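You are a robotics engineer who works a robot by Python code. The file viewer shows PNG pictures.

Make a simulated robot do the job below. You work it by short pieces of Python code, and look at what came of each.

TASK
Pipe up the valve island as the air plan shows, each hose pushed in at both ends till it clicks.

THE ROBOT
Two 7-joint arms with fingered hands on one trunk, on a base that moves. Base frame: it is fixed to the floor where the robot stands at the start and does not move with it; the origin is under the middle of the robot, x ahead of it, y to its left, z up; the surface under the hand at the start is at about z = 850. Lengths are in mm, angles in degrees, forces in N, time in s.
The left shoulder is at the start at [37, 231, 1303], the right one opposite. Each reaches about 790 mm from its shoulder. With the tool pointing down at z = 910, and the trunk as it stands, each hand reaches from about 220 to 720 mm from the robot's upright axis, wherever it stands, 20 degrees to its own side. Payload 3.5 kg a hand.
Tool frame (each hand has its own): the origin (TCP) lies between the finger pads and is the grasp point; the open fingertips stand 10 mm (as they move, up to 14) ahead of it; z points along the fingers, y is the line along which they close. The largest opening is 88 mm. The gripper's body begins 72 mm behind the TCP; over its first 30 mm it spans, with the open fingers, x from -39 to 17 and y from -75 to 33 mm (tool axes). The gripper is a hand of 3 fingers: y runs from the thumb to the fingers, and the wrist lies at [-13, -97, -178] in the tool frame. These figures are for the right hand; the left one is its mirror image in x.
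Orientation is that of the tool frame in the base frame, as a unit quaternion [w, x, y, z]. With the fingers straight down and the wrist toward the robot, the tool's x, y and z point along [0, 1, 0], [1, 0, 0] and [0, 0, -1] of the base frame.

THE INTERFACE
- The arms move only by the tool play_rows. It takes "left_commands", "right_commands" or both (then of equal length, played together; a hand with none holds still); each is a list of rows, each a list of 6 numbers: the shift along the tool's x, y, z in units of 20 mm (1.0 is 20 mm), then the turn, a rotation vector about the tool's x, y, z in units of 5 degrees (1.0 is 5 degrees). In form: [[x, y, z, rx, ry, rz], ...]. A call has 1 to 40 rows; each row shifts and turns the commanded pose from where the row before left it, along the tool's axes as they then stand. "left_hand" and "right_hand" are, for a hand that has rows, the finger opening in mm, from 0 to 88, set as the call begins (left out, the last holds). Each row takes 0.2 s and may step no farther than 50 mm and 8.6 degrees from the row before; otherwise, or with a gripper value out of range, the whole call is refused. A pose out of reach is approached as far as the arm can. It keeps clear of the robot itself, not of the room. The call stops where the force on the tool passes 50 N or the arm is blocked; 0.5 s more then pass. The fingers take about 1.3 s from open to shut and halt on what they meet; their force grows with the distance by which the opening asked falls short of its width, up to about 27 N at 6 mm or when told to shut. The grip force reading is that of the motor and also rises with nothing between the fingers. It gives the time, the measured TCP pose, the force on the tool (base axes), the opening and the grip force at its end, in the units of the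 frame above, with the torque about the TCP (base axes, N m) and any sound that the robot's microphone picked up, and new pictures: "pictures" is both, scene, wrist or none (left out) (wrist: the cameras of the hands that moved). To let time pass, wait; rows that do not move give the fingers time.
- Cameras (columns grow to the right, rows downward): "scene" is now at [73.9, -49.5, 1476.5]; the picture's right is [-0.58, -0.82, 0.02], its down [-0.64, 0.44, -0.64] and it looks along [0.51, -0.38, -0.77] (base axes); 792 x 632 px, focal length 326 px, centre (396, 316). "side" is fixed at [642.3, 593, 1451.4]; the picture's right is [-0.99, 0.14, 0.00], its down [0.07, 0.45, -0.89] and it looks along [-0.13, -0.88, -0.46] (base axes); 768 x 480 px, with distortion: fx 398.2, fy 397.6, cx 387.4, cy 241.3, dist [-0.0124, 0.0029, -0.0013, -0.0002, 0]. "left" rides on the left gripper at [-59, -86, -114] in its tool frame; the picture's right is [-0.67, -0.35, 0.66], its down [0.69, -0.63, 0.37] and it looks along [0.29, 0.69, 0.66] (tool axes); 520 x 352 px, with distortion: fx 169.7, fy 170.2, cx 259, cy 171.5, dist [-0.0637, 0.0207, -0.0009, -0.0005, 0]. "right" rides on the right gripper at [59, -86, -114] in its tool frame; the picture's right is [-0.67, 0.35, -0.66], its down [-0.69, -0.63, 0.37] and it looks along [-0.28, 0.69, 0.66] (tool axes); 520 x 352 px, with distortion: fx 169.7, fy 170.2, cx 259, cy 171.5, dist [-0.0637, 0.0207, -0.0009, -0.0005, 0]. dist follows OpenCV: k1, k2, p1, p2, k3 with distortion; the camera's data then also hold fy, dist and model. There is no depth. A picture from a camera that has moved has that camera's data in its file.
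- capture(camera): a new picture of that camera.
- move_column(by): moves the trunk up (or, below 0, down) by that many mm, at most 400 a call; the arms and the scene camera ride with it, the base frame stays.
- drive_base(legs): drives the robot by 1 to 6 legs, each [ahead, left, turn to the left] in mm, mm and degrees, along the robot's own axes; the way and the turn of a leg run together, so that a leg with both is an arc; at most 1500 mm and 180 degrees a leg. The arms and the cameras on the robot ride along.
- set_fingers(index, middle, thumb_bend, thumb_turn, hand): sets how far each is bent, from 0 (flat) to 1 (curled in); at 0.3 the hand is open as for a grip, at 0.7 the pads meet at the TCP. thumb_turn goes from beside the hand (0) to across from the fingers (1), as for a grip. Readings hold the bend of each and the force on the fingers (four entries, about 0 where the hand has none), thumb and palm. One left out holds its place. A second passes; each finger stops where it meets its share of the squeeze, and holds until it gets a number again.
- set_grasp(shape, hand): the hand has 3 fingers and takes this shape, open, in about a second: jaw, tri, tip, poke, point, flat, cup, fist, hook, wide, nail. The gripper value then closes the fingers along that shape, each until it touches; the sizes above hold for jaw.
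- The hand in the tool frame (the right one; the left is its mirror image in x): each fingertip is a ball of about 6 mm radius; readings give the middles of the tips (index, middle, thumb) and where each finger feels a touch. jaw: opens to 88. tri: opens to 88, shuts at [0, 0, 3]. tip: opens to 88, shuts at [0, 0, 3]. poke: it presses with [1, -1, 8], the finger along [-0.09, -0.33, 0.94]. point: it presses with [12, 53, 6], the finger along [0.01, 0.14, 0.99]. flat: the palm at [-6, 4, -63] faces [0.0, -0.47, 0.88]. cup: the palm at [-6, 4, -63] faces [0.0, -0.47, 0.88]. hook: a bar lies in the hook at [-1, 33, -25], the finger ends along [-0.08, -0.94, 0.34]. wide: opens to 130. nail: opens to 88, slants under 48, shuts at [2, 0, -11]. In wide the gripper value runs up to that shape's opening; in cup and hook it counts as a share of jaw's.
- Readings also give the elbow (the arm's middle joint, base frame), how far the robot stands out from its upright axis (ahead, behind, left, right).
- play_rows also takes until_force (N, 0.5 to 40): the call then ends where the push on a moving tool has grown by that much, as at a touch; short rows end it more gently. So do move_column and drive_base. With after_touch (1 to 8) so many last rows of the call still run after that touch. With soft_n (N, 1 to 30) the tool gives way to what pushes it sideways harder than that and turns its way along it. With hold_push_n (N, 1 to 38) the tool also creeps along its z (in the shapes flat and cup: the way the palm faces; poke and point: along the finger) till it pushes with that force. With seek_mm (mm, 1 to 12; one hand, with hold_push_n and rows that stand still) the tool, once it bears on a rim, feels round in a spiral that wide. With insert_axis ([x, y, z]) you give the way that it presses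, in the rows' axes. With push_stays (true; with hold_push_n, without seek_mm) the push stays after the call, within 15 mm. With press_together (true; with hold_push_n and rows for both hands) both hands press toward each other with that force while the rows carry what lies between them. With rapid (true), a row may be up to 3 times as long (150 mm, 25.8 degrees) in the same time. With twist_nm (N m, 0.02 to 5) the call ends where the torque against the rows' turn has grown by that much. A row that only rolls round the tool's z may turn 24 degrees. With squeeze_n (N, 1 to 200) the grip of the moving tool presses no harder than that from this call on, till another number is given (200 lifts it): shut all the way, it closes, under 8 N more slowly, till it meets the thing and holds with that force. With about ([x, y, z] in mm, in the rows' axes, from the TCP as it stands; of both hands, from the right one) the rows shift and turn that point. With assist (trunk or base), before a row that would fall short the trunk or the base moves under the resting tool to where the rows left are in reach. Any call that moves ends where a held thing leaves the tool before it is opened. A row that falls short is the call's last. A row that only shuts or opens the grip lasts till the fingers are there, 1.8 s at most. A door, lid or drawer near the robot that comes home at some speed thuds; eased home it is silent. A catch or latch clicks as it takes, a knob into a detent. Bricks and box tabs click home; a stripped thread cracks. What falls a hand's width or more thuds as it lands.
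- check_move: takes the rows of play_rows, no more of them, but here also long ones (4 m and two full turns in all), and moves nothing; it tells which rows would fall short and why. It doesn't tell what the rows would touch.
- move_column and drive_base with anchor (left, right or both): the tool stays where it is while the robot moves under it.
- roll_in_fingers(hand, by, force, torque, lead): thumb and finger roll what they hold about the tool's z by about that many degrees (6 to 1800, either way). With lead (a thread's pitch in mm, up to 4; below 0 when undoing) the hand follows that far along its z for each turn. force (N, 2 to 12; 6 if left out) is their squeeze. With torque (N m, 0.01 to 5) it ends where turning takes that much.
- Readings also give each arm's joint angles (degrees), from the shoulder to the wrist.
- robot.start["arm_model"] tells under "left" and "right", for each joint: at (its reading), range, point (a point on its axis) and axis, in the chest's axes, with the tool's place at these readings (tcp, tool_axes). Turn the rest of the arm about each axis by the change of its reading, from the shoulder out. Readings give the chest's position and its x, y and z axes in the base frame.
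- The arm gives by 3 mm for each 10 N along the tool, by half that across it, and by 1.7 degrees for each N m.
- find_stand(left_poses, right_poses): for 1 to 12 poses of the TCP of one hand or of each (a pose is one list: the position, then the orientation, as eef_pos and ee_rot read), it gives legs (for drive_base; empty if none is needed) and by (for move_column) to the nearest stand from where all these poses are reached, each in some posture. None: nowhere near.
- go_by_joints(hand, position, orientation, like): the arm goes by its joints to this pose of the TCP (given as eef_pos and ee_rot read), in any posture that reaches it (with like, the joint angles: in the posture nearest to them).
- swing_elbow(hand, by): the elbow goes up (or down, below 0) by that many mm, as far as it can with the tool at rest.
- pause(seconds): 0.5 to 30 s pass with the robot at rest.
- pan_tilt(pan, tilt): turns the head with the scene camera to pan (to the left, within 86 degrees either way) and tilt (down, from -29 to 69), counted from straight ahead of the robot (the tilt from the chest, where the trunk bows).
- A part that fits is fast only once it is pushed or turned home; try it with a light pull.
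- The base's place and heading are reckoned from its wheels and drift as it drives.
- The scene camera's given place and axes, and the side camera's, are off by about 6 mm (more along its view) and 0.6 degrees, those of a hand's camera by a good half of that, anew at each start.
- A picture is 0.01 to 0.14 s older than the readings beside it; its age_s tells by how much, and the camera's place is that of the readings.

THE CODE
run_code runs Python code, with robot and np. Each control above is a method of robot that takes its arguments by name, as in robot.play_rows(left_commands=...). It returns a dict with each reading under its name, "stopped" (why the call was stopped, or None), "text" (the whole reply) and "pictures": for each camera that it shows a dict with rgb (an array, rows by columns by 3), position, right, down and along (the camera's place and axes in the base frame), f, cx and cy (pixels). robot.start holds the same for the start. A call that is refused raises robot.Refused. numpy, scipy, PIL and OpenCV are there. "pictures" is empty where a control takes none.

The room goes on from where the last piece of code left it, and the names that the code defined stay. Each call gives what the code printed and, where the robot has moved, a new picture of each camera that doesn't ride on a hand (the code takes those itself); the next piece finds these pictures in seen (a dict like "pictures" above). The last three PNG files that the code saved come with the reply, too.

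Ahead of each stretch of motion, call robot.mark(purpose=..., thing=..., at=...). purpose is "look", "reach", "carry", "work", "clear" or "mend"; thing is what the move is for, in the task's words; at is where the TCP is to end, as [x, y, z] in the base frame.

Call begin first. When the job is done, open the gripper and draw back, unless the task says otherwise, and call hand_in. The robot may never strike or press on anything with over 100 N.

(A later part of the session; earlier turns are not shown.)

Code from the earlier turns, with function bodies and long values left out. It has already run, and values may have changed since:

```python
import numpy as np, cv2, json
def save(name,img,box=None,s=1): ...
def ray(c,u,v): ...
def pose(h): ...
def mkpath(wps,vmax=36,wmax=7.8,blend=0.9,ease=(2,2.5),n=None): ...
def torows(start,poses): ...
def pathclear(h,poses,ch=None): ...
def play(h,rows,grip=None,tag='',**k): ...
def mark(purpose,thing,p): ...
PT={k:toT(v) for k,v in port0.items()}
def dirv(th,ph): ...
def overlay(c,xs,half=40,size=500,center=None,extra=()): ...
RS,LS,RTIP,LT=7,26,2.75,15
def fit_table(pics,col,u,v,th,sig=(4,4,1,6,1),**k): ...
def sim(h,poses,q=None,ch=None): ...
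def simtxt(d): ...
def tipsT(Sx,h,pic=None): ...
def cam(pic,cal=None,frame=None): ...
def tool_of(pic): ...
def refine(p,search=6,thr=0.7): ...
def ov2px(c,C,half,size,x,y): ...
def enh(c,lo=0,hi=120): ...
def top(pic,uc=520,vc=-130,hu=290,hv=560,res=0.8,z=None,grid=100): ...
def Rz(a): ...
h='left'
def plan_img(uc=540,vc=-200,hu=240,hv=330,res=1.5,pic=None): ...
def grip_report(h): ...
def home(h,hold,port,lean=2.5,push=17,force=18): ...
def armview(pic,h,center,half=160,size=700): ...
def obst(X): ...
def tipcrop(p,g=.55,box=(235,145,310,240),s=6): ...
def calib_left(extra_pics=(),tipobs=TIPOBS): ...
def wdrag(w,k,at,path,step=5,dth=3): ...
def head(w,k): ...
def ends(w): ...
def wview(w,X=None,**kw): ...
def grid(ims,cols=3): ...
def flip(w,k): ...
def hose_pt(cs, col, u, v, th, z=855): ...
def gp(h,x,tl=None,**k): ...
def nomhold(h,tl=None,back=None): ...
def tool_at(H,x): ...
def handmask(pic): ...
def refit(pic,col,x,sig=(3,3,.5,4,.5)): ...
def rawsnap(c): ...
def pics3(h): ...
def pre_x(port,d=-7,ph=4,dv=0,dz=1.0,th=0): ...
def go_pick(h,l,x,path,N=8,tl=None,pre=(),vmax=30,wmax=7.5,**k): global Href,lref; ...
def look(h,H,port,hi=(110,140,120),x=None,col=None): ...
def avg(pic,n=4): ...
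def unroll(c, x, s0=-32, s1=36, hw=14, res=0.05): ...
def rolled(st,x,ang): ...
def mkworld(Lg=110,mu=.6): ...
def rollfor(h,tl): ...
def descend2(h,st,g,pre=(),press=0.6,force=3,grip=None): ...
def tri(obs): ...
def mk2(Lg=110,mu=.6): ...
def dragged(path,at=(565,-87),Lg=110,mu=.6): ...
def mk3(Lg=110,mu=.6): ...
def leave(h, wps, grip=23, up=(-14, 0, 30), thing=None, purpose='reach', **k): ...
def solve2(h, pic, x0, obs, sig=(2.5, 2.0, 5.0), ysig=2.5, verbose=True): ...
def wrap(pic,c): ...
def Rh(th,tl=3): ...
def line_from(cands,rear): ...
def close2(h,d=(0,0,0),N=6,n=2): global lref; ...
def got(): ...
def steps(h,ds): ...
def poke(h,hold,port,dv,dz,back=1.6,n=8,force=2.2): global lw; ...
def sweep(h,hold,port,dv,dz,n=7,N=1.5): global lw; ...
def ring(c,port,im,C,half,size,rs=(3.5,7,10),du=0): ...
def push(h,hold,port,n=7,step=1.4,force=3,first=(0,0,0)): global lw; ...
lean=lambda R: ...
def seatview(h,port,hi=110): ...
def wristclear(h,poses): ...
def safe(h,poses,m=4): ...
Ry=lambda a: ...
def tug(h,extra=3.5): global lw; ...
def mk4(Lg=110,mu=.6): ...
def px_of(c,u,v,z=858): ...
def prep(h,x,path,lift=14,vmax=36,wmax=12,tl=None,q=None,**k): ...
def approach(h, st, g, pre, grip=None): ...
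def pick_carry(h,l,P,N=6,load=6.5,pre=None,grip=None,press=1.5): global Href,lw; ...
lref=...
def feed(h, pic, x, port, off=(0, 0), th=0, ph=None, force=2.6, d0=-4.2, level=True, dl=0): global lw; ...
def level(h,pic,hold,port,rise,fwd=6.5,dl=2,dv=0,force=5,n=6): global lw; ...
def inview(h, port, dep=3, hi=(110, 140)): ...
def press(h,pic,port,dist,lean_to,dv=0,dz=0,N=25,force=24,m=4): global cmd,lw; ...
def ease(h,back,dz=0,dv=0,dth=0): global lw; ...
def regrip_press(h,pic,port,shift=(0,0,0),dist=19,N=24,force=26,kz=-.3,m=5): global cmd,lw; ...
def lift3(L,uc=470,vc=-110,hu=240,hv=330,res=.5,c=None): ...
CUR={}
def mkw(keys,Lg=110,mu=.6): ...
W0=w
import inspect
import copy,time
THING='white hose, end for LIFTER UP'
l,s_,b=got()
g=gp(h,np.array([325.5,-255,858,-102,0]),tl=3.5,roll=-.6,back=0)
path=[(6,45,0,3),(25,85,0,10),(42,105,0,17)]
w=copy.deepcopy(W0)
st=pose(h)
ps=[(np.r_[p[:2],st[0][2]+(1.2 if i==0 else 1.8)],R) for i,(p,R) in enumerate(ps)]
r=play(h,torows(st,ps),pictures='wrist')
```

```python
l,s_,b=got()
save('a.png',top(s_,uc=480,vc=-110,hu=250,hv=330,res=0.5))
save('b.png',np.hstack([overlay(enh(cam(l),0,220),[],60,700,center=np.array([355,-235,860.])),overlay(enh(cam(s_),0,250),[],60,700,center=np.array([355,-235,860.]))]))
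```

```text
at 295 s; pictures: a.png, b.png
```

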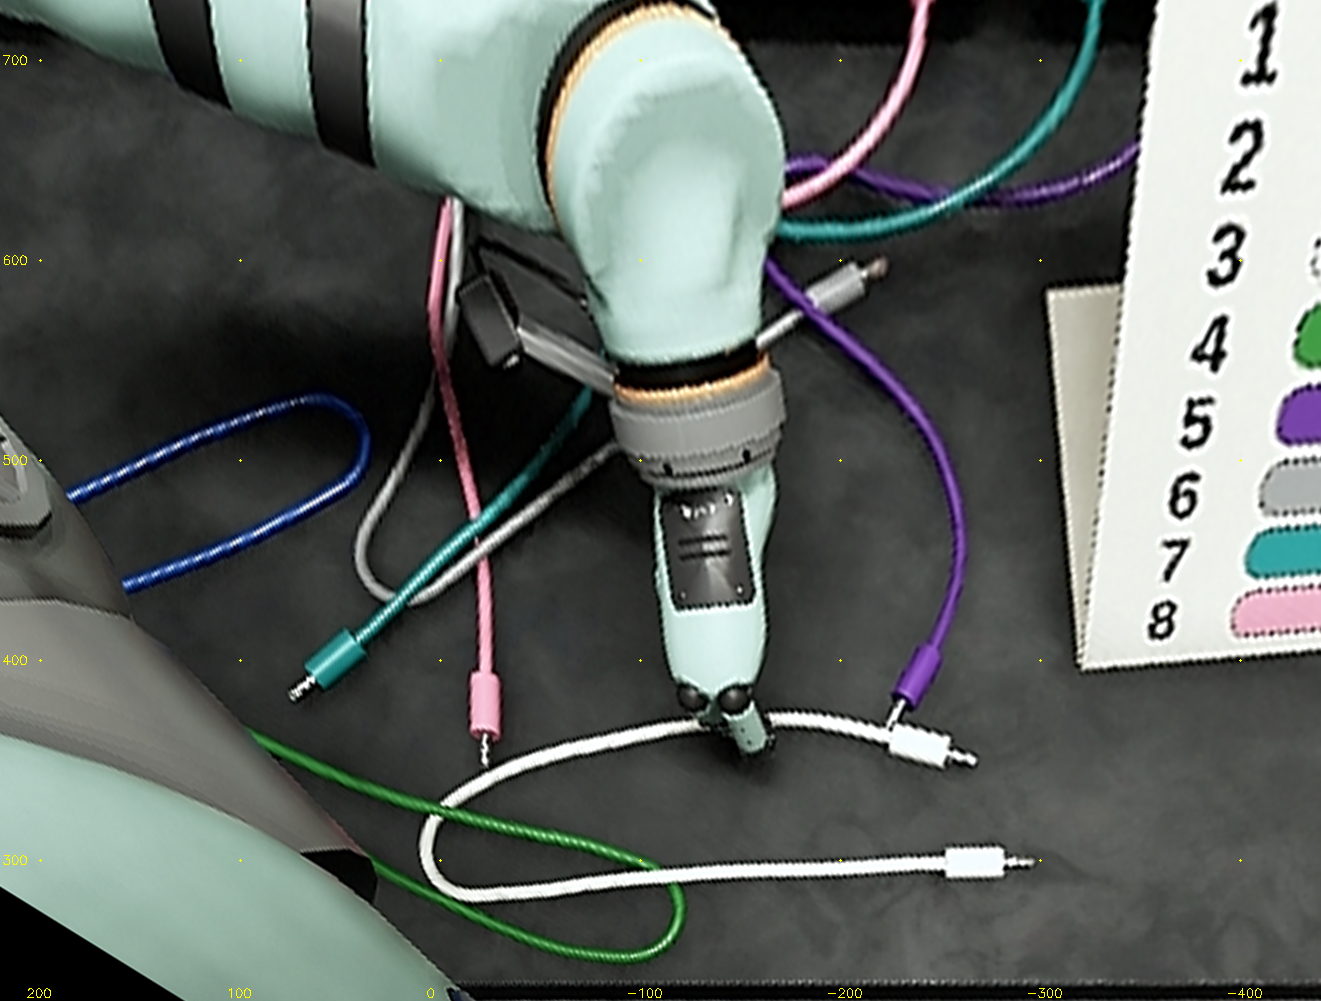

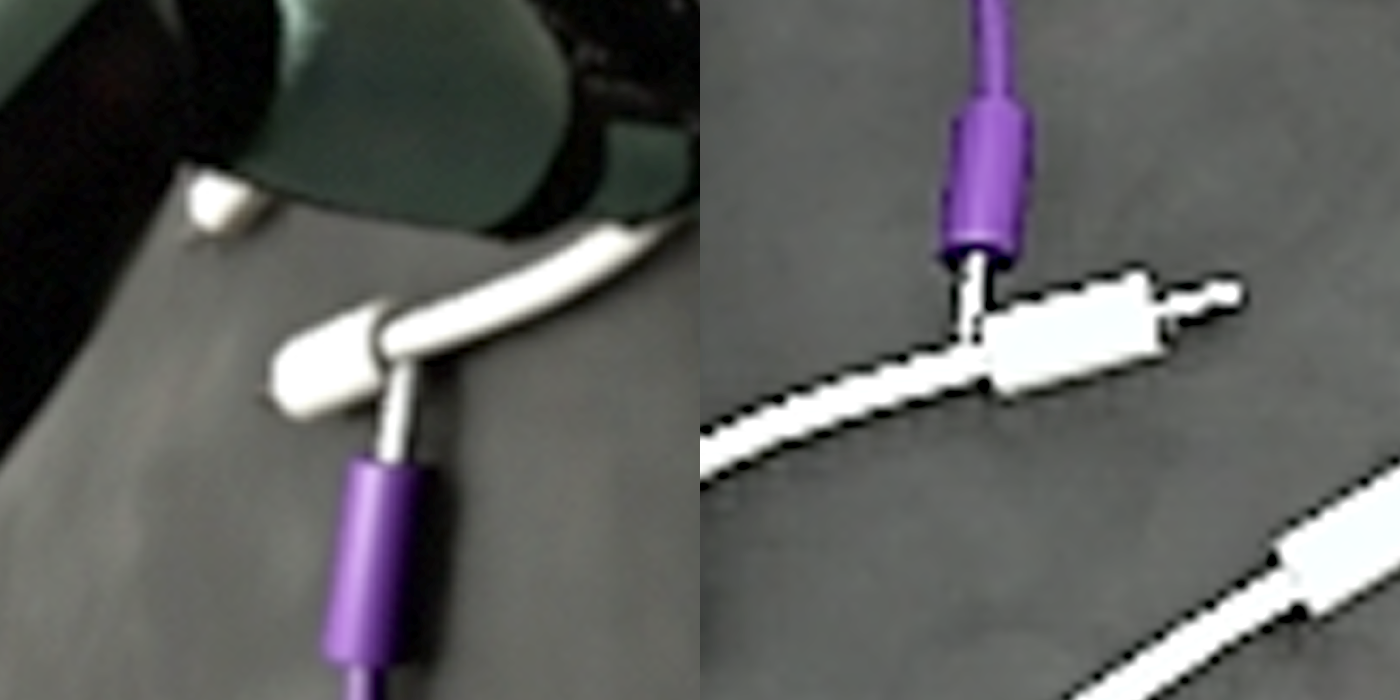

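```python
save('a.png',top(b,uc=480,vc=-110,hu=250,hv=330,res=0.5))
print({k:np.round(v,0).astype(int).tolist() for k,v in CUR.items()})
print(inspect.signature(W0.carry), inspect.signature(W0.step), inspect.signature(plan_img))
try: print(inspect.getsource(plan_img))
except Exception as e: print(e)
```

```text
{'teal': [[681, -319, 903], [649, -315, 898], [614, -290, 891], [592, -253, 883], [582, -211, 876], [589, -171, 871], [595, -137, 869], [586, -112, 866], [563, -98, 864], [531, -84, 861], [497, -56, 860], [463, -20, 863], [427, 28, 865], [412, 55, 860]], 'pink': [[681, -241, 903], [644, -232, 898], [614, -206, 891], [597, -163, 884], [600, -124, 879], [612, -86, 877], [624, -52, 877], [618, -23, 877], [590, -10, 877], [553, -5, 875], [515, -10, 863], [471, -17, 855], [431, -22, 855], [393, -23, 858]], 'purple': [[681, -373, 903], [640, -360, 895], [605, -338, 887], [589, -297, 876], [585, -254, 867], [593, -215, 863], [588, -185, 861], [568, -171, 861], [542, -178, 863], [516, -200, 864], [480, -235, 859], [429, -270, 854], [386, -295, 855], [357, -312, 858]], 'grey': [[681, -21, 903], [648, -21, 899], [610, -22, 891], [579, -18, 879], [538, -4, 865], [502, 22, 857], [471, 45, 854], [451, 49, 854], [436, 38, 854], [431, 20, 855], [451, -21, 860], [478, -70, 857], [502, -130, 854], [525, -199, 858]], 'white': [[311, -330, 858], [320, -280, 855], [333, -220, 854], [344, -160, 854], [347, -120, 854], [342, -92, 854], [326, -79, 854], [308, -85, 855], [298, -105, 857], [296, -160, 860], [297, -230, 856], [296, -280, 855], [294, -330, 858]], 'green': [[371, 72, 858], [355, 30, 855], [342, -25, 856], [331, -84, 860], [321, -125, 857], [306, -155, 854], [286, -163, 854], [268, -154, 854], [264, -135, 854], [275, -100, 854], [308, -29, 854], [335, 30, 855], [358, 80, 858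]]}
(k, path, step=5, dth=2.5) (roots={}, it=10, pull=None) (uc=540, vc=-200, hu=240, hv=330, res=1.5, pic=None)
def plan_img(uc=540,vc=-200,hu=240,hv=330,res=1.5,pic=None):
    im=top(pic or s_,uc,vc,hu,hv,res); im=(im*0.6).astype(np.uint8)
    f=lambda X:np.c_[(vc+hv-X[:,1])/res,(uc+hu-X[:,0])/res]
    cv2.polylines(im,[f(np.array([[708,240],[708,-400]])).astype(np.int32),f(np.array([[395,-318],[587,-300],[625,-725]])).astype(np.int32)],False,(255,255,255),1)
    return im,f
at 295 s; pictures: a.png
```

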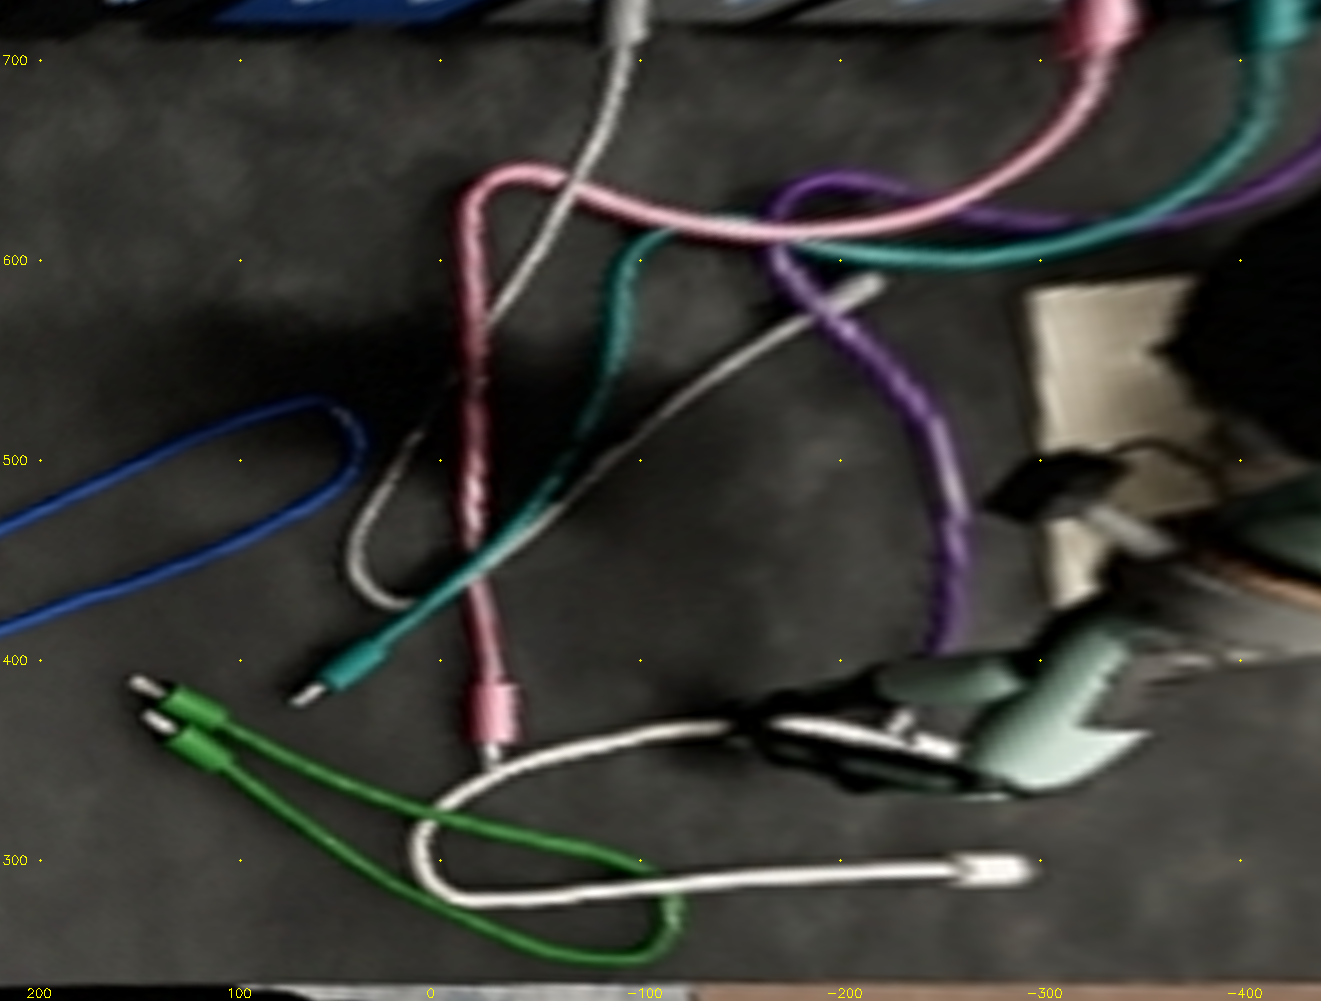

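```python
cs=cam(s_); cb=cam(b)
CUR['white']=lift3([(890,738,7),(800,718,4),(740,720,3),(650,732,3),(550,757,3),(480,785,3),(440,815,3),(428,855,4),(445,887,6),(490,894,7),(600,882,10),(750,870,6),(850,865,4),(945,862,7)],uc=480,hu=250,c=cs)
CUR['green']=lift3([(222,718,7)],uc=480,hu=250,c=cb)+lift3([(270,745,5),(350,778,5),(450,810,9),(560,838,6),(640,862,3),(678,900,3),(665,942,3),(620,957,3),(540,945,3),(450,908,3),(375,865,3)],uc=480,hu=250,c=cs)+lift3([(290,808,4),(228,763,7)],uc=480,hu=250,c=cb)
CUR['purple']=[np.array([681,-373,903.]),np.array([645,-362,896.]),np.array([622,-335,887.])]+lift3([(1080,183,27),(980,200,18),(880,180,11),(805,163,8),(768,195,8),(770,265,10),(810,305,13),(880,368,10),(935,440,5),(960,520,3),(957,590,4),(930,650,7)],uc=480,hu=250,c=cs)
CUR['grey']=[np.array(p,float) for p in [[681,-21,903],[648,-21,899],[610,-22,891],[579,-16,879],[538,-3,865],[502,18,857],[471,38,854],[451,40,854],[434,29,854],[429,10,855],[452,-22,860],[487,-65,857],[531,-122,854],[578,-186,858]]]
CUR['teal']=[np.array(p,float) for p in [[681,-319,903],[649,-315,898],[616,-290,891],[596,-253,883],[590,-211,876],[594,-171,871],[599,-137,869],[590,-106,866],[563,-90,864],[531,-76,861],[497,-50,860],[463,-17,863],[430,18,865],[411,41,860]]]
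print({k:np.round(CUR[k],0).astype(int).tolist() for k in('white','green','purple')})
W0=mkw(list(CUR)); print(ends(W0))
def wv(w,X=None): return wview(w,X,uc=480,vc=-110,hu=250,hv=330,res=1.5)
save('a.png',wv(W0))
```

```text
{'white': [[360, -225, 858], [372, -180, 855], [371, -150, 854], [365, -105, 854], [352, -54, 854], [338, -19, 854], [323, 1, 854], [303, 6, 855], [286, -3, 857], [282, -26, 858], [287, -81, 861], [295, -155, 857], [298, -205, 855], [298, -252, 858]], 'green': [[371, 111, 858], [358, 85, 856], [341, 45, 856], [323, -7, 860], [311, -60, 857], [300, -100, 854], [281, -119, 854], [260, -112, 854], [252, -90, 854], [258, -49, 854], [277, -4, 854], [298, 33, 854], [326, 74, 855], [348, 108, 858]], 'purple': [[681, -373, 903], [645, -362, 896], [622, -335, 887], [617, -316, 878], [617, -269, 869], [634, -220, 862], [645, -183, 859], [630, -164, 859], [593, -166, 861], [570, -186, 864], [542, -220, 861], [510, -248, 856], [471, -260, 854], [436, -259, 855], [404, -245, 858]]}
{'teal': [[694, -319, 903, 0], [382, 73, 859, 134]], 'pink': [[694, -241, 903, 0], [359, -9, 859, -177]], 'purple': [[694, -373, 903, 0], [381, -273, 858, -151]], 'grey': [[694, -21, 903, 0], [586, -196, 858, -56]], 'white': [[362, -242, 858, -92], [297, -264, 858, -90]], 'green': [[377, 122, 858, 59], [354, 120, 858, 55]]}
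at 295 s; pictures: a.png
```

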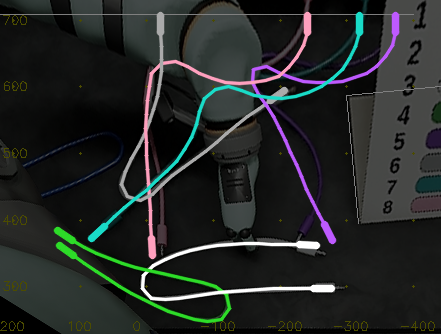

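```python
def tryc(w0,k,path,fl=False):
    w=copy.deepcopy(w0)
    if fl: flip(w,k)
    x=head(w,k); o=w.carry(k,[(x[0],x[1],875,x[3])]+path,step=8,dth=4); return w,o
t=time.time()
wa,oa=tryc(W0,'white',[(400,-225,935,-70),(490,-185,960,-35),(620,-171,945,0),(672,-171,900,0)])
wb,ob=tryc(W0,'white',[(350,-250,935,-75),(490,-185,960,-35),(620,-171,945,0),(672,-171,900,0)],True)
print(time.time()-t); print(type(oa)); print(ends(wa)); print(ends(wb))
try: print(np.round(oa,1)); print(np.round(ob,1))
except Exception as e: print(oa)
save('a.png',grid([wv(wa),wv(wb)],2))
```

```text
15.23832631111145
<class 'NoneType'>
{'teal': [[694, -319, 903, 0], [376, 60, 859, 138]], 'pink': [[694, -241, 903, 0], [361, -14, 859, -172]], 'purple': [[694, -373, 903, 0], [381, -275, 858, -151]], 'grey': [[694, -21, 903, 0], [588, -197, 858, -55]], 'white': [[672, -171, 900, 0], [286, -277, 858, -100]], 'green': [[368, 111, 858, 65], [348, 124, 858, 75]]}
{'teal': [[694, -319, 903, 0], [396, 66, 859, 121]], 'pink': [[694, -241, 903, 0], [363, -23, 860, -166]], 'purple': [[694, -373, 903, 0], [381, -276, 858, -150]], 'grey': [[694, -21, 903, 0], [588, -197, 858, -55]], 'white': [[672, -171, 900, 0], [371, -261, 858, -137]], 'green': [[369, 85, 858, 120], [345, 123, 858, 86]]}
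None
at 295 s; pictures: a.png
```

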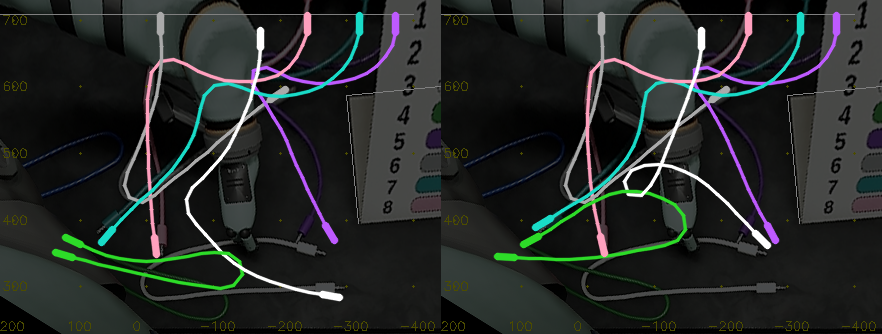

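```python
st=pose(h); ps=mkpath([st,(st[0]+[-16,0,-.2],Rz(-15)@st[1])],vmax=10,wmax=6,ease=(1.5,1.5))
print(len(ps),simtxt(sim(h,ps)),pathclear(h,ps))
mark('mend',THING,ps[-1][0]); r=play(h,torows(st,ps),pictures='wrist'); lw=wrap(r['pictures'][h],h); grip_report(h)
s_=rawsnap('scene'); refine(s_); save('a.png',top(s_,uc=400,vc=-160,hu=160,hv=220,res=0.4))
```

```text
4 err 0.000 arm 137(row 3) hand 25 self 94 limit 21 q4min 122 q6min 76 dq 3 end [33, 76, -58, 123, -101, 84, 52] ((25, 'table', 6), (25, 'table', 6))
left T [ 351.3 -150.   863.1] q [  33.   76.  -58.  123. -101.   84.   52.] elbow [ 478.  100. 1150.] F [1.6 1.9 6.1] w 0.0 gf 4.1 t 296.2
   {"left joints allow a turn about the tool's z of": [140.0, -70.0]}
  F [0.0, 0.0, 0.0] tips [[-6.7, 0.6, 2.6], [9.2, 1.9, 5.3], [0.5, -8.0, 3.7]] touch-tip [None, None, None]
at 296 s; pictures: scene, side, a.png
```

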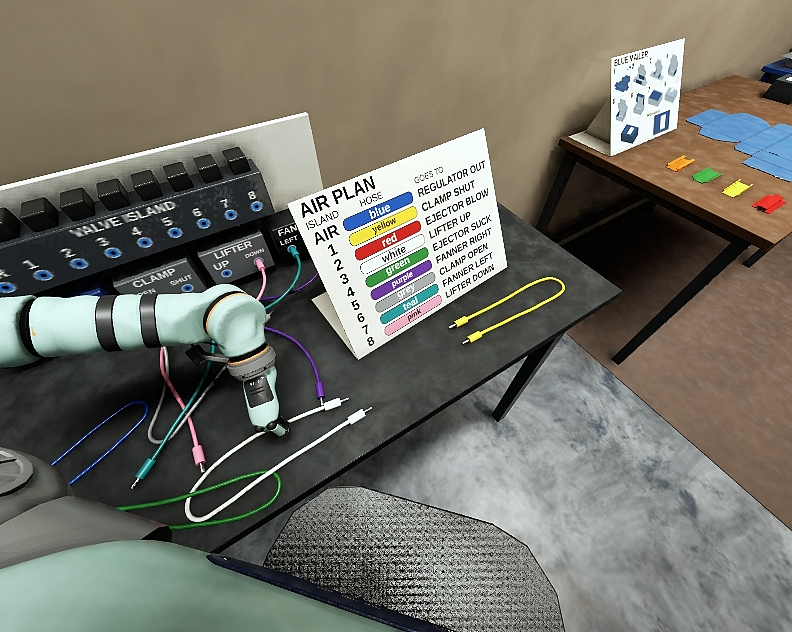

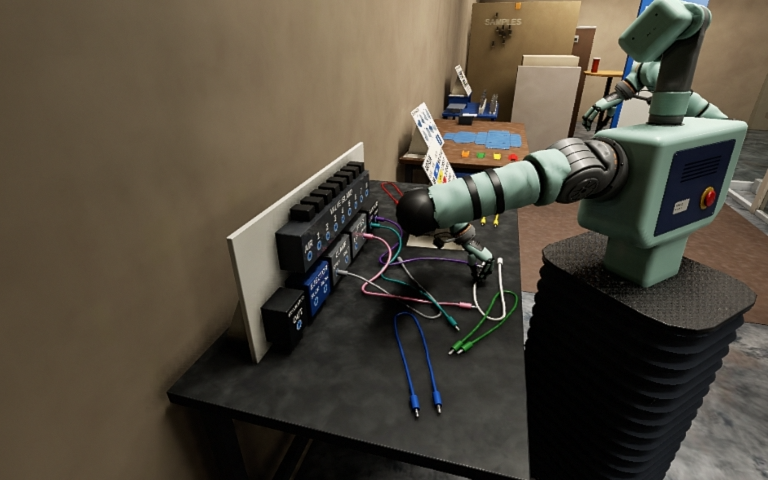

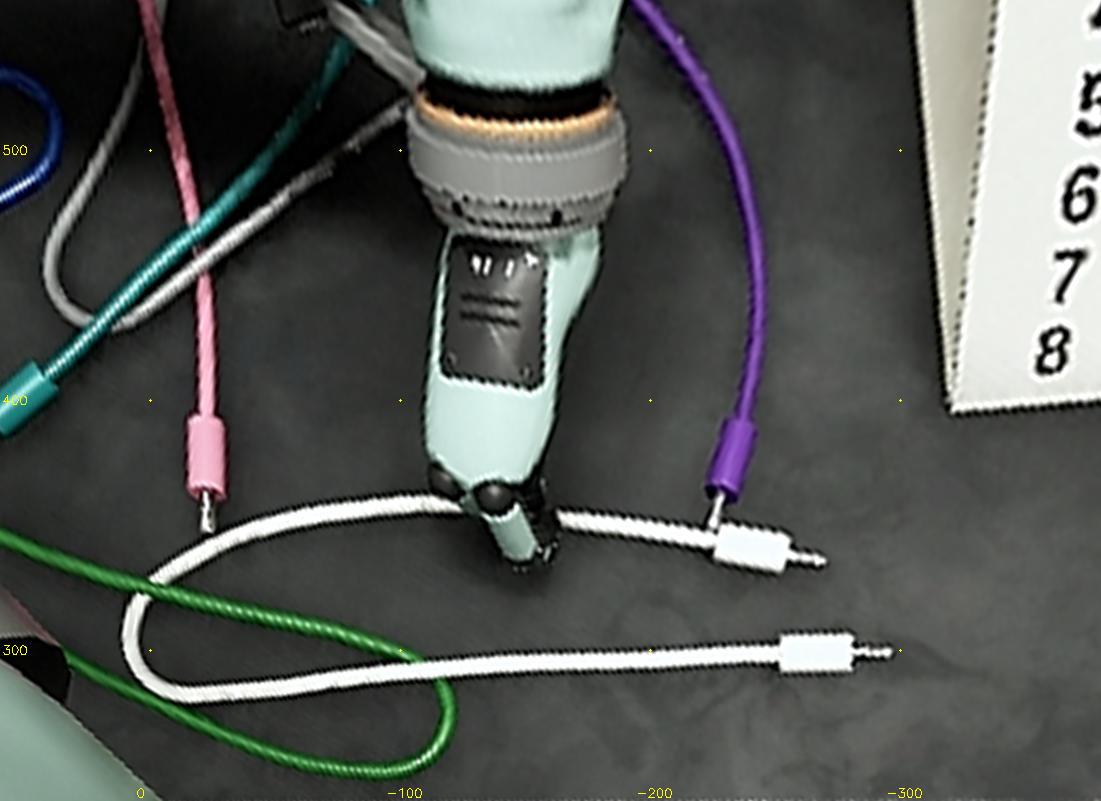

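```python
xw=np.array([340,-240,858,-99,0.]); g=gp(h,xw,tl=3.5,roll=-.6,back=-6)
rows,poses,ok=leave(h,[(g[0]+[0,0,26],g[1])],up=(0,-3,22),vmax=26,wmax=6)
if ok and safe(h,poses):
    mark('reach',THING,g[0]); r=play(h,[[0]*6]+rows,grip=22,pictures='wrist'); lw=wrap(r['pictures'][h],h); grip_report(h)
```

```text
7 rows;  | err 0.000 arm 57(row 6) hand 28 self 92 limit 20 q4min 114 q6min 84 dq 4 end [45, 61, -59, 115, -104, 92, 62] (28, 'table', 6)
  clear (28, 'table', 6) wrist 211.6 
left T [ 338.2 -244.7  883.9] q [  45.   61.  -59.  115. -104.   92.   62.] elbow [ 490.   16. 1112.] F [ 0.2 -0.8 -0.5] w 21.4 gf 0.1 t 299.6
   {"left joints allow a turn about the tool's z of": [180.0, -100.0]}
  F [0.1, 0.1, 0.0] tips [[-5.1, 17.4, 3.3], [9.3, 17.3, 5.1], [-0.3, -18.3, 3.3]] touch-tip [None, None, None]
at 300 s; pictures: scene, side
```

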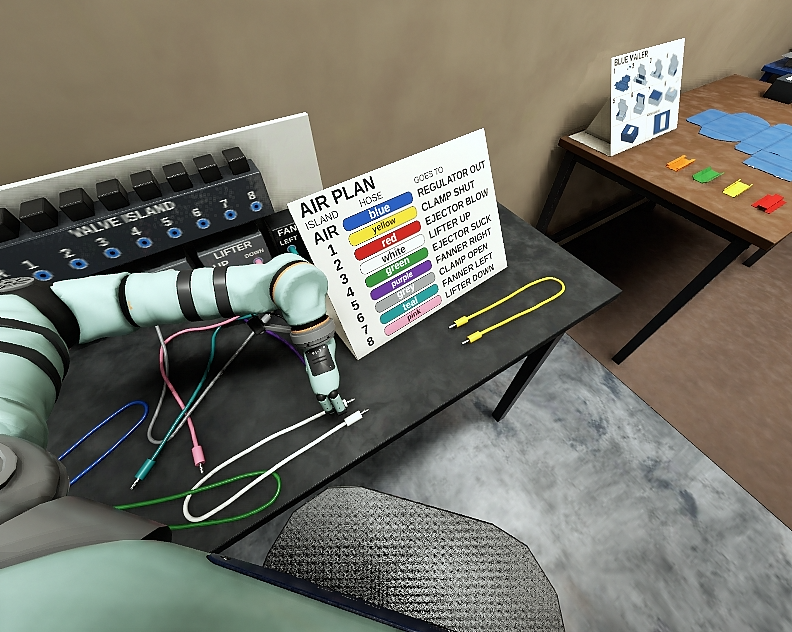

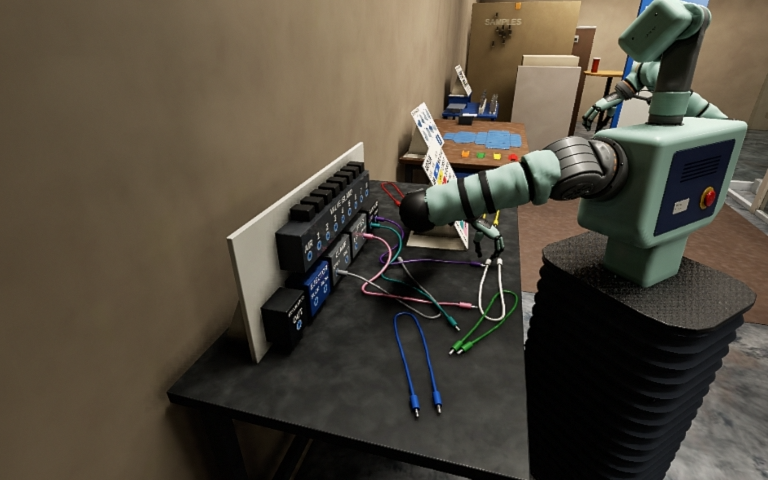

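```python
l,s_,b=got()
x=fit_table([l,s_],'white',336,-246,-99,skip=handmask(l)); print(x)
xw=np.array(x[0] if isinstance(x,tuple) else x)
save('a.png',np.hstack([overlay(enh(cam(l),0,230),[xw],60,700,center=xw[:3]),overlay(enh(cam(s_),0,255),[xw],60,700,center=xw[:3])]))
save('b.png',top(l,uc=340,vc=-245,hu=70,hv=80,res=0.2,z=858,grid=20))
```

```text
[ 337.5 -244.7  865.5  -95.1    1.1    7.    26. ]
at 300 s; pictures: a.png, b.png
```

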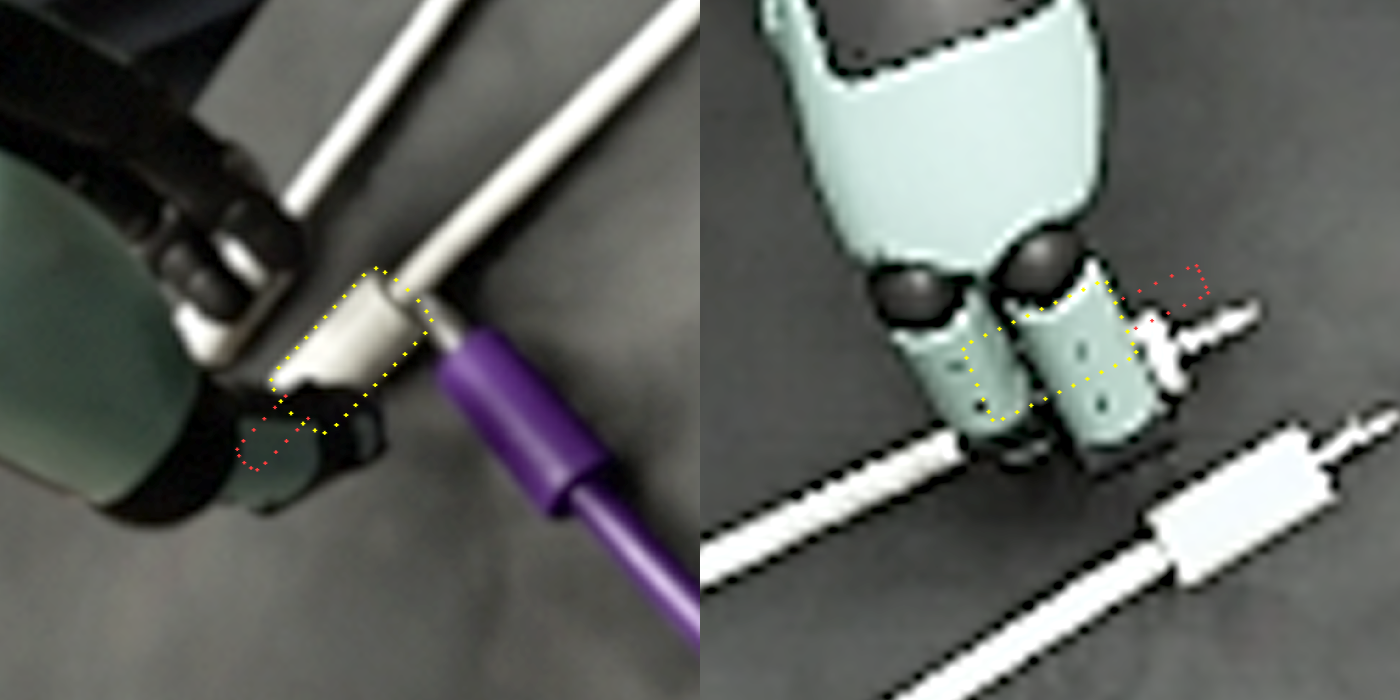

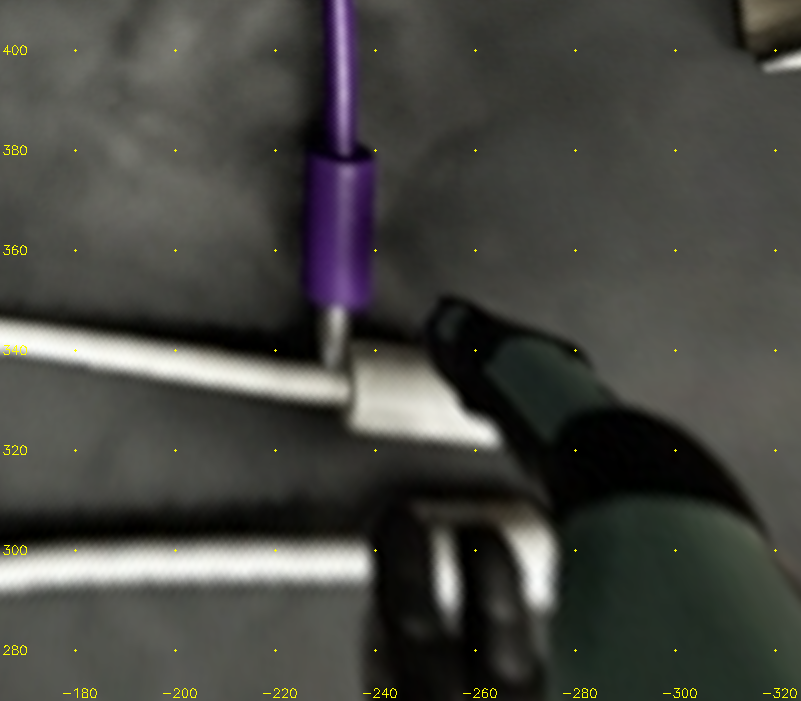

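```python
C0=xw[:3].copy(); cl=cam(l); cs=cam(s_)
def onp(c,px,z): 
    d=ray(c,np.array(px,float)); d=np.ravel(d); return c['position']+d*(z-c['position'][2])/d[2]
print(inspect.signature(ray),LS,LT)
for nm,c,p in [('rear',cl,(398,298)),('hose1',cl,(450,245)),('hose2',cl,(560,135)),('tip',cs,(558,312)),('front',cs,(474,350)),('hose',cs,(255,448)),('hose',cs,(130,510))]:
    print(nm,onp(c,ov2px(c,C0,60,700,*p),858).round(1))
xw=np.array([330.5,-248.5,858,-99,0])
save('a.png',np.hstack([overlay(enh(cam(l),0,230),[xw],35,700,center=xw[:3]),overlay(enh(cam(s_),0,255),[xw],35,700,center=xw[:3])]))
```

```text
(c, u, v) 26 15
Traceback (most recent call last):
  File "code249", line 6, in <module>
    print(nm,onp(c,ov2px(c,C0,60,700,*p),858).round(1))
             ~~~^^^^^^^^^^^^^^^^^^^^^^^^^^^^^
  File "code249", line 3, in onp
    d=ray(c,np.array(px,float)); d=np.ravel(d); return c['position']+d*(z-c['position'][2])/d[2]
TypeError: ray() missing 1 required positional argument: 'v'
at 300 s; pictures: none, as the robot has not moved
```

```python
def onp(c,px,z): 
    d=np.ravel(ray(c,px[0],px[1])); return c['position']+d*(z-c['position'][2])/d[2]
for nm,c,p in [('rear',cl,(398,298)),('hose1',cl,(450,245)),('hose2',cl,(560,135)),('tip',cs,(558,312)),('front',cs,(474,350)),('hose',cs,(255,448)),('hose',cs,(130,510))]:
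    print(nm,onp(c,ov2px(c,C0,60,700,*p),858).round(1))
xw=np.array([330.5,-248.5,858,-99,0])
save('a.png',np.hstack([overlay(enh(cam(l),0,230),[xw],35,700,center=xw[:3]),overlay(enh(cam(s_),0,255),[xw],35,700,center=xw[:3])]))
```

```text
rear [ 333.1 -234.2  858. ]
hose1 [ 334.8 -220.9  858. ]
hose2 [ 338.6 -194.7  858. ]
tip [ 327.9 -278.9  858. ]
front [ 329.5 -263.3  858. ]
hose [ 333.6 -223.7  858. ]
hose [ 335.  -201.4  858. ]
at 300 s; pictures: a.png
```

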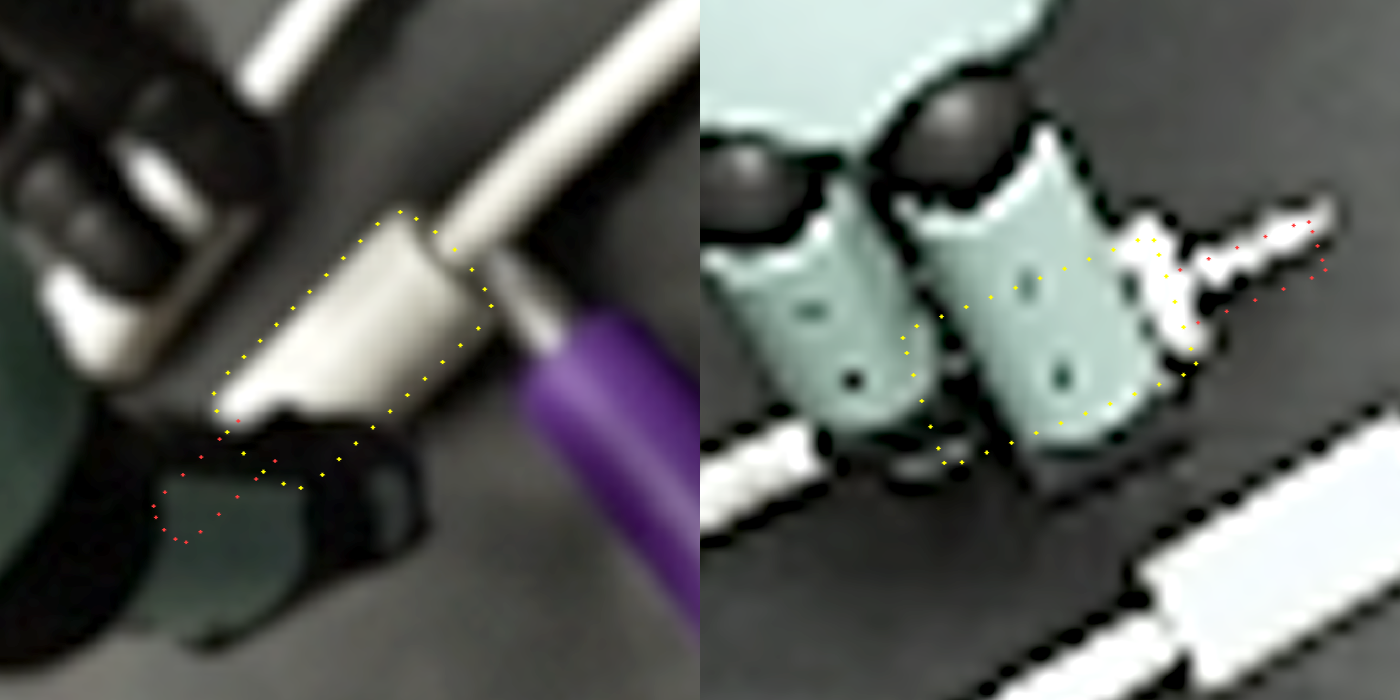

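```python
xw=np.array([331.3,-249,858,-96.5,0]); port='UP'
P=prep(h,xw,[(385,-228,925,-72,0),(490,-185,958,-35,3),(610,-171,948,-3,6),(655,-171,912,2,7),pre_x(port,d=-8,th=2,ph=7)],tl=3.5,roll=-.6,vmax=50,lift=18)
print(list(PT)); g=P['g']; off=3.5*dirv(-96.5,0)+[0.8,0,0]
if P['ok']: print(pick_carry(h,l,P,6,6.3,pre=[g[0]+off+[0,0,14],g[0]+off+[0,0,4],g[0]+[0,0,2.2]]))
```

```text
12 rows err 0.000 arm 40(row 15) hand 16 self 108 limit 23 q4min 87 q6min 44 dq 10 end [20, 80, -31, 88, -91, 46, 120] (17, 'island', 0) wrist 15.6 lean 10.5 OK
['AIR', '1', '2', '3', '4', '5', '6', '7', '8', 'OUT', 'SUCK', 'BLOW', 'OPEN', 'SHUT', 'UP', 'DOWN', 'LEFT', 'RIGHT']
left T [ 330.1 -244.2  863. ] q [  42.   60.  -60.  114. -105.   88.   64.] elbow [ 482.   23. 1101.] F [0.2 0.5 3.4] w 22.1 gf 0.0 t 302.4
   {'left_touch': [None, [9.2, 30.3, 1.3], None], "left joints allow a turn about the tool's z of": [180.0, -90.0], 'a touch in row 9; it went on from row 14': ''}
  F [0.1, 2.7, 0.0] tips [[-5.1, 17.4, 3.3], [9.2, 17.3, 3.2], [-0.3, -18.3, 3.3]] touch-tip [None, [0.0, 13.0, -1.9], None]
  off [-1.  -0.5  1.8]
stopped high
False
at 302 s; pictures: scene, side
```

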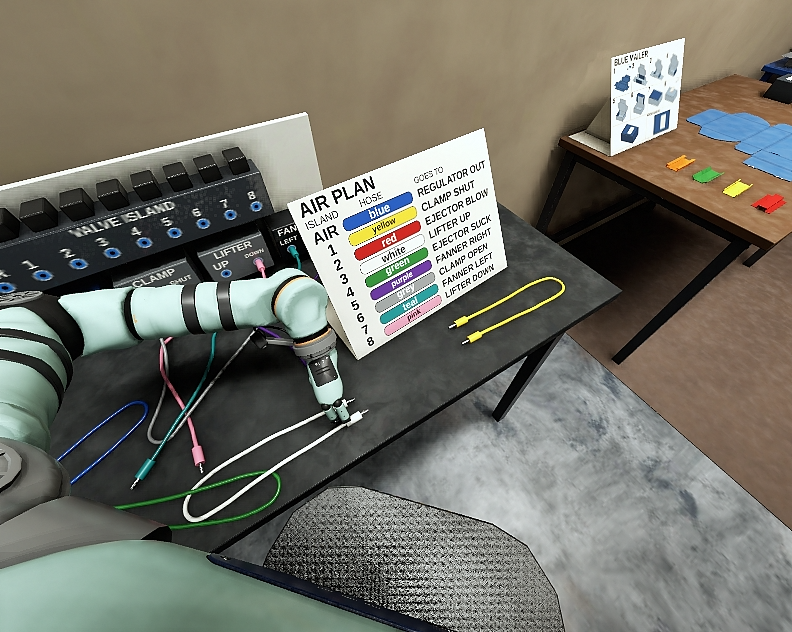

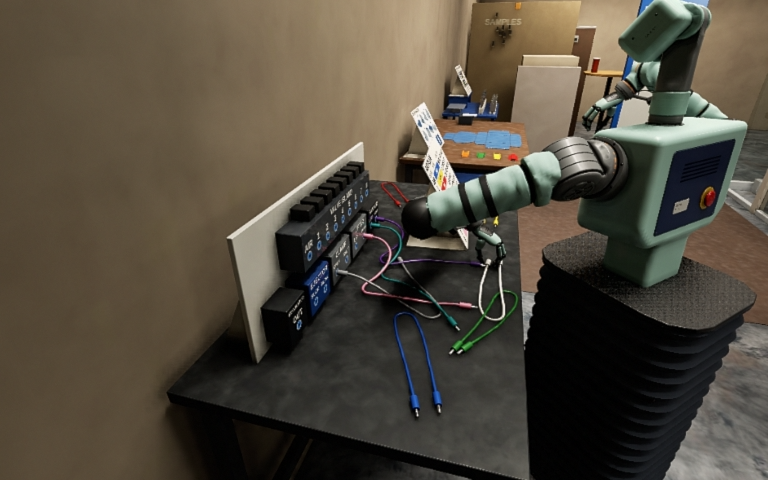

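```python
l,s_,b=pics3(h)
save('a.png',np.hstack([overlay(enh(cam(l),0,230),[xw],40,700,center=xw[:3]),overlay(enh(cam(s_),0,255),[xw],40,700,center=xw[:3]+[-10,0,0])]))
print(tipsT(l['S'],h,l)[0].round(1))
```

```text
[[ 313.  -236.7  859.9]
 [ 311.5 -250.9  860.9]
 [ 347.9 -245.5  859.5]]
at 302 s; pictures: a.png
```

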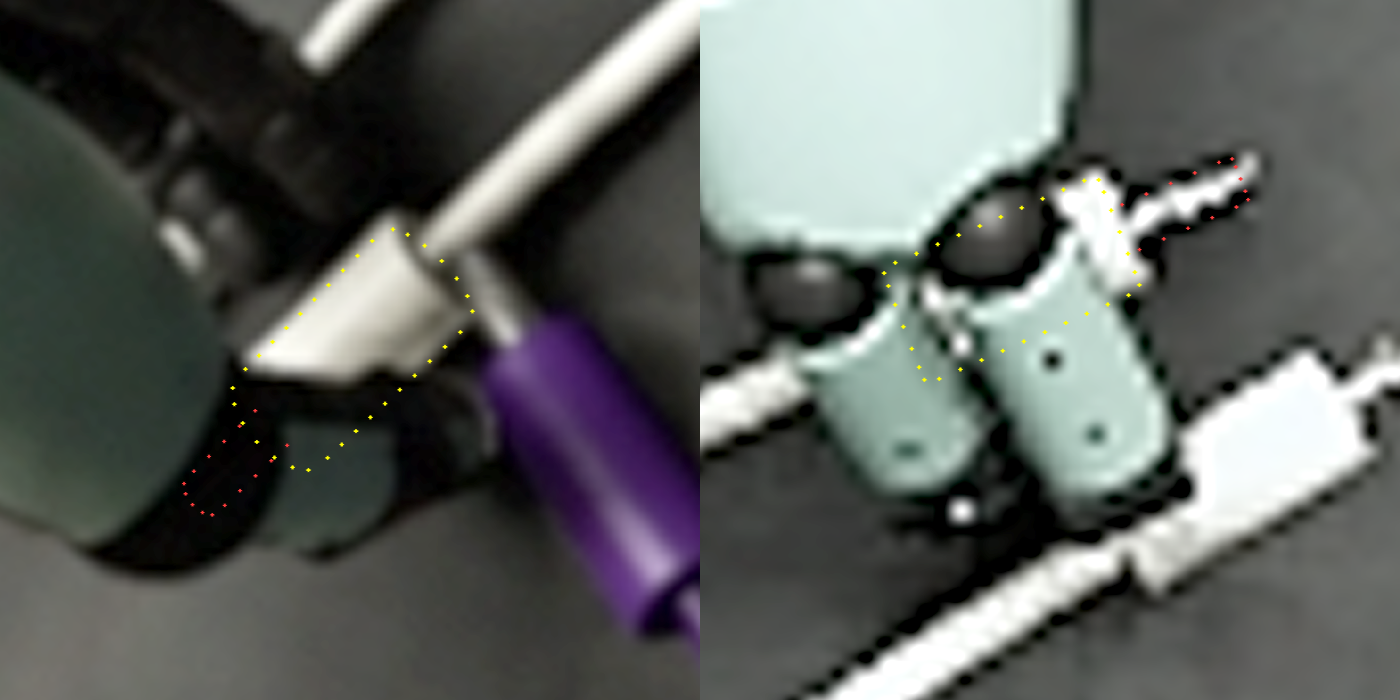

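```python
a=dirv(-96.5,0); n=np.array([-a[1],a[0],0])
P=prep(h,xw+np.r_[1.2*n,0,0],[(385,-228,925,-72,0),(490,-185,958,-35,3),(610,-171,948,-3,6),(655,-171,912,2,7),pre_x(port,d=-8,th=2,ph=7)],tl=3.5,roll=-.6,vmax=50,lift=18); g=P['g']
st=tool_of(l); mark('mend',THING,g[0])
ps=[st[0]+[0,0,1.5],g[0]-6*a+1*n+[0,0,3.2],g[0]-6*a+1*n+[0,0,.7],g[0]-2.5*a+n*.5+[0,0,.5],g[0]+.8*a+[0,0,.5]]
r=play(h,torows(st,[(p,g[1]) for p in ps]),pictures='wrist'); lw=wrap(r['pictures'][h],h); grip_report(h); print((pose(h)[0]-g[0]).round(1))
l,s_,b=pics3(h)
save('a.png',np.hstack([overlay(enh(cam(l),0,230),[xw],40,700,center=xw[:3]),overlay(enh(cam(s_),0,255),[xw],40,700,center=xw[:3]+[-10,0,0])]))
```

```text
12 rows err 0.000 arm 40(row 12) hand 16 self 109 limit 23 q4min 87 q6min 44 dq 10 end [21, 80, -31, 88, -91, 46, 120] (17, 'island', 0) wrist 15.6 lean 10.5 OK
left T [ 332.  -246.5  860.9] q [  42.   60.  -60.  114. -106.   88.   64.] elbow [ 482.   22. 1100.] F [0.6 0.3 1.2] w 22.1 gf 0.0 t 303.7
   {'left_touch': [None, None, [-3.5, -20.6, 10.3]], "left joints allow a turn about the tool's z of": [180.0, -90.0]}
  F [0.0, 0.2, 1.3] tips [[-5.1, 17.4, 3.3], [9.2, 17.3, 3.2], [-0.6, -18.0, 3.4]] touch-tip [None, None, [-2.9, -2.6, 6.9]]
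[-0.3 -2.6 -0.3]
at 304 s; pictures: scene, side, a.png
```

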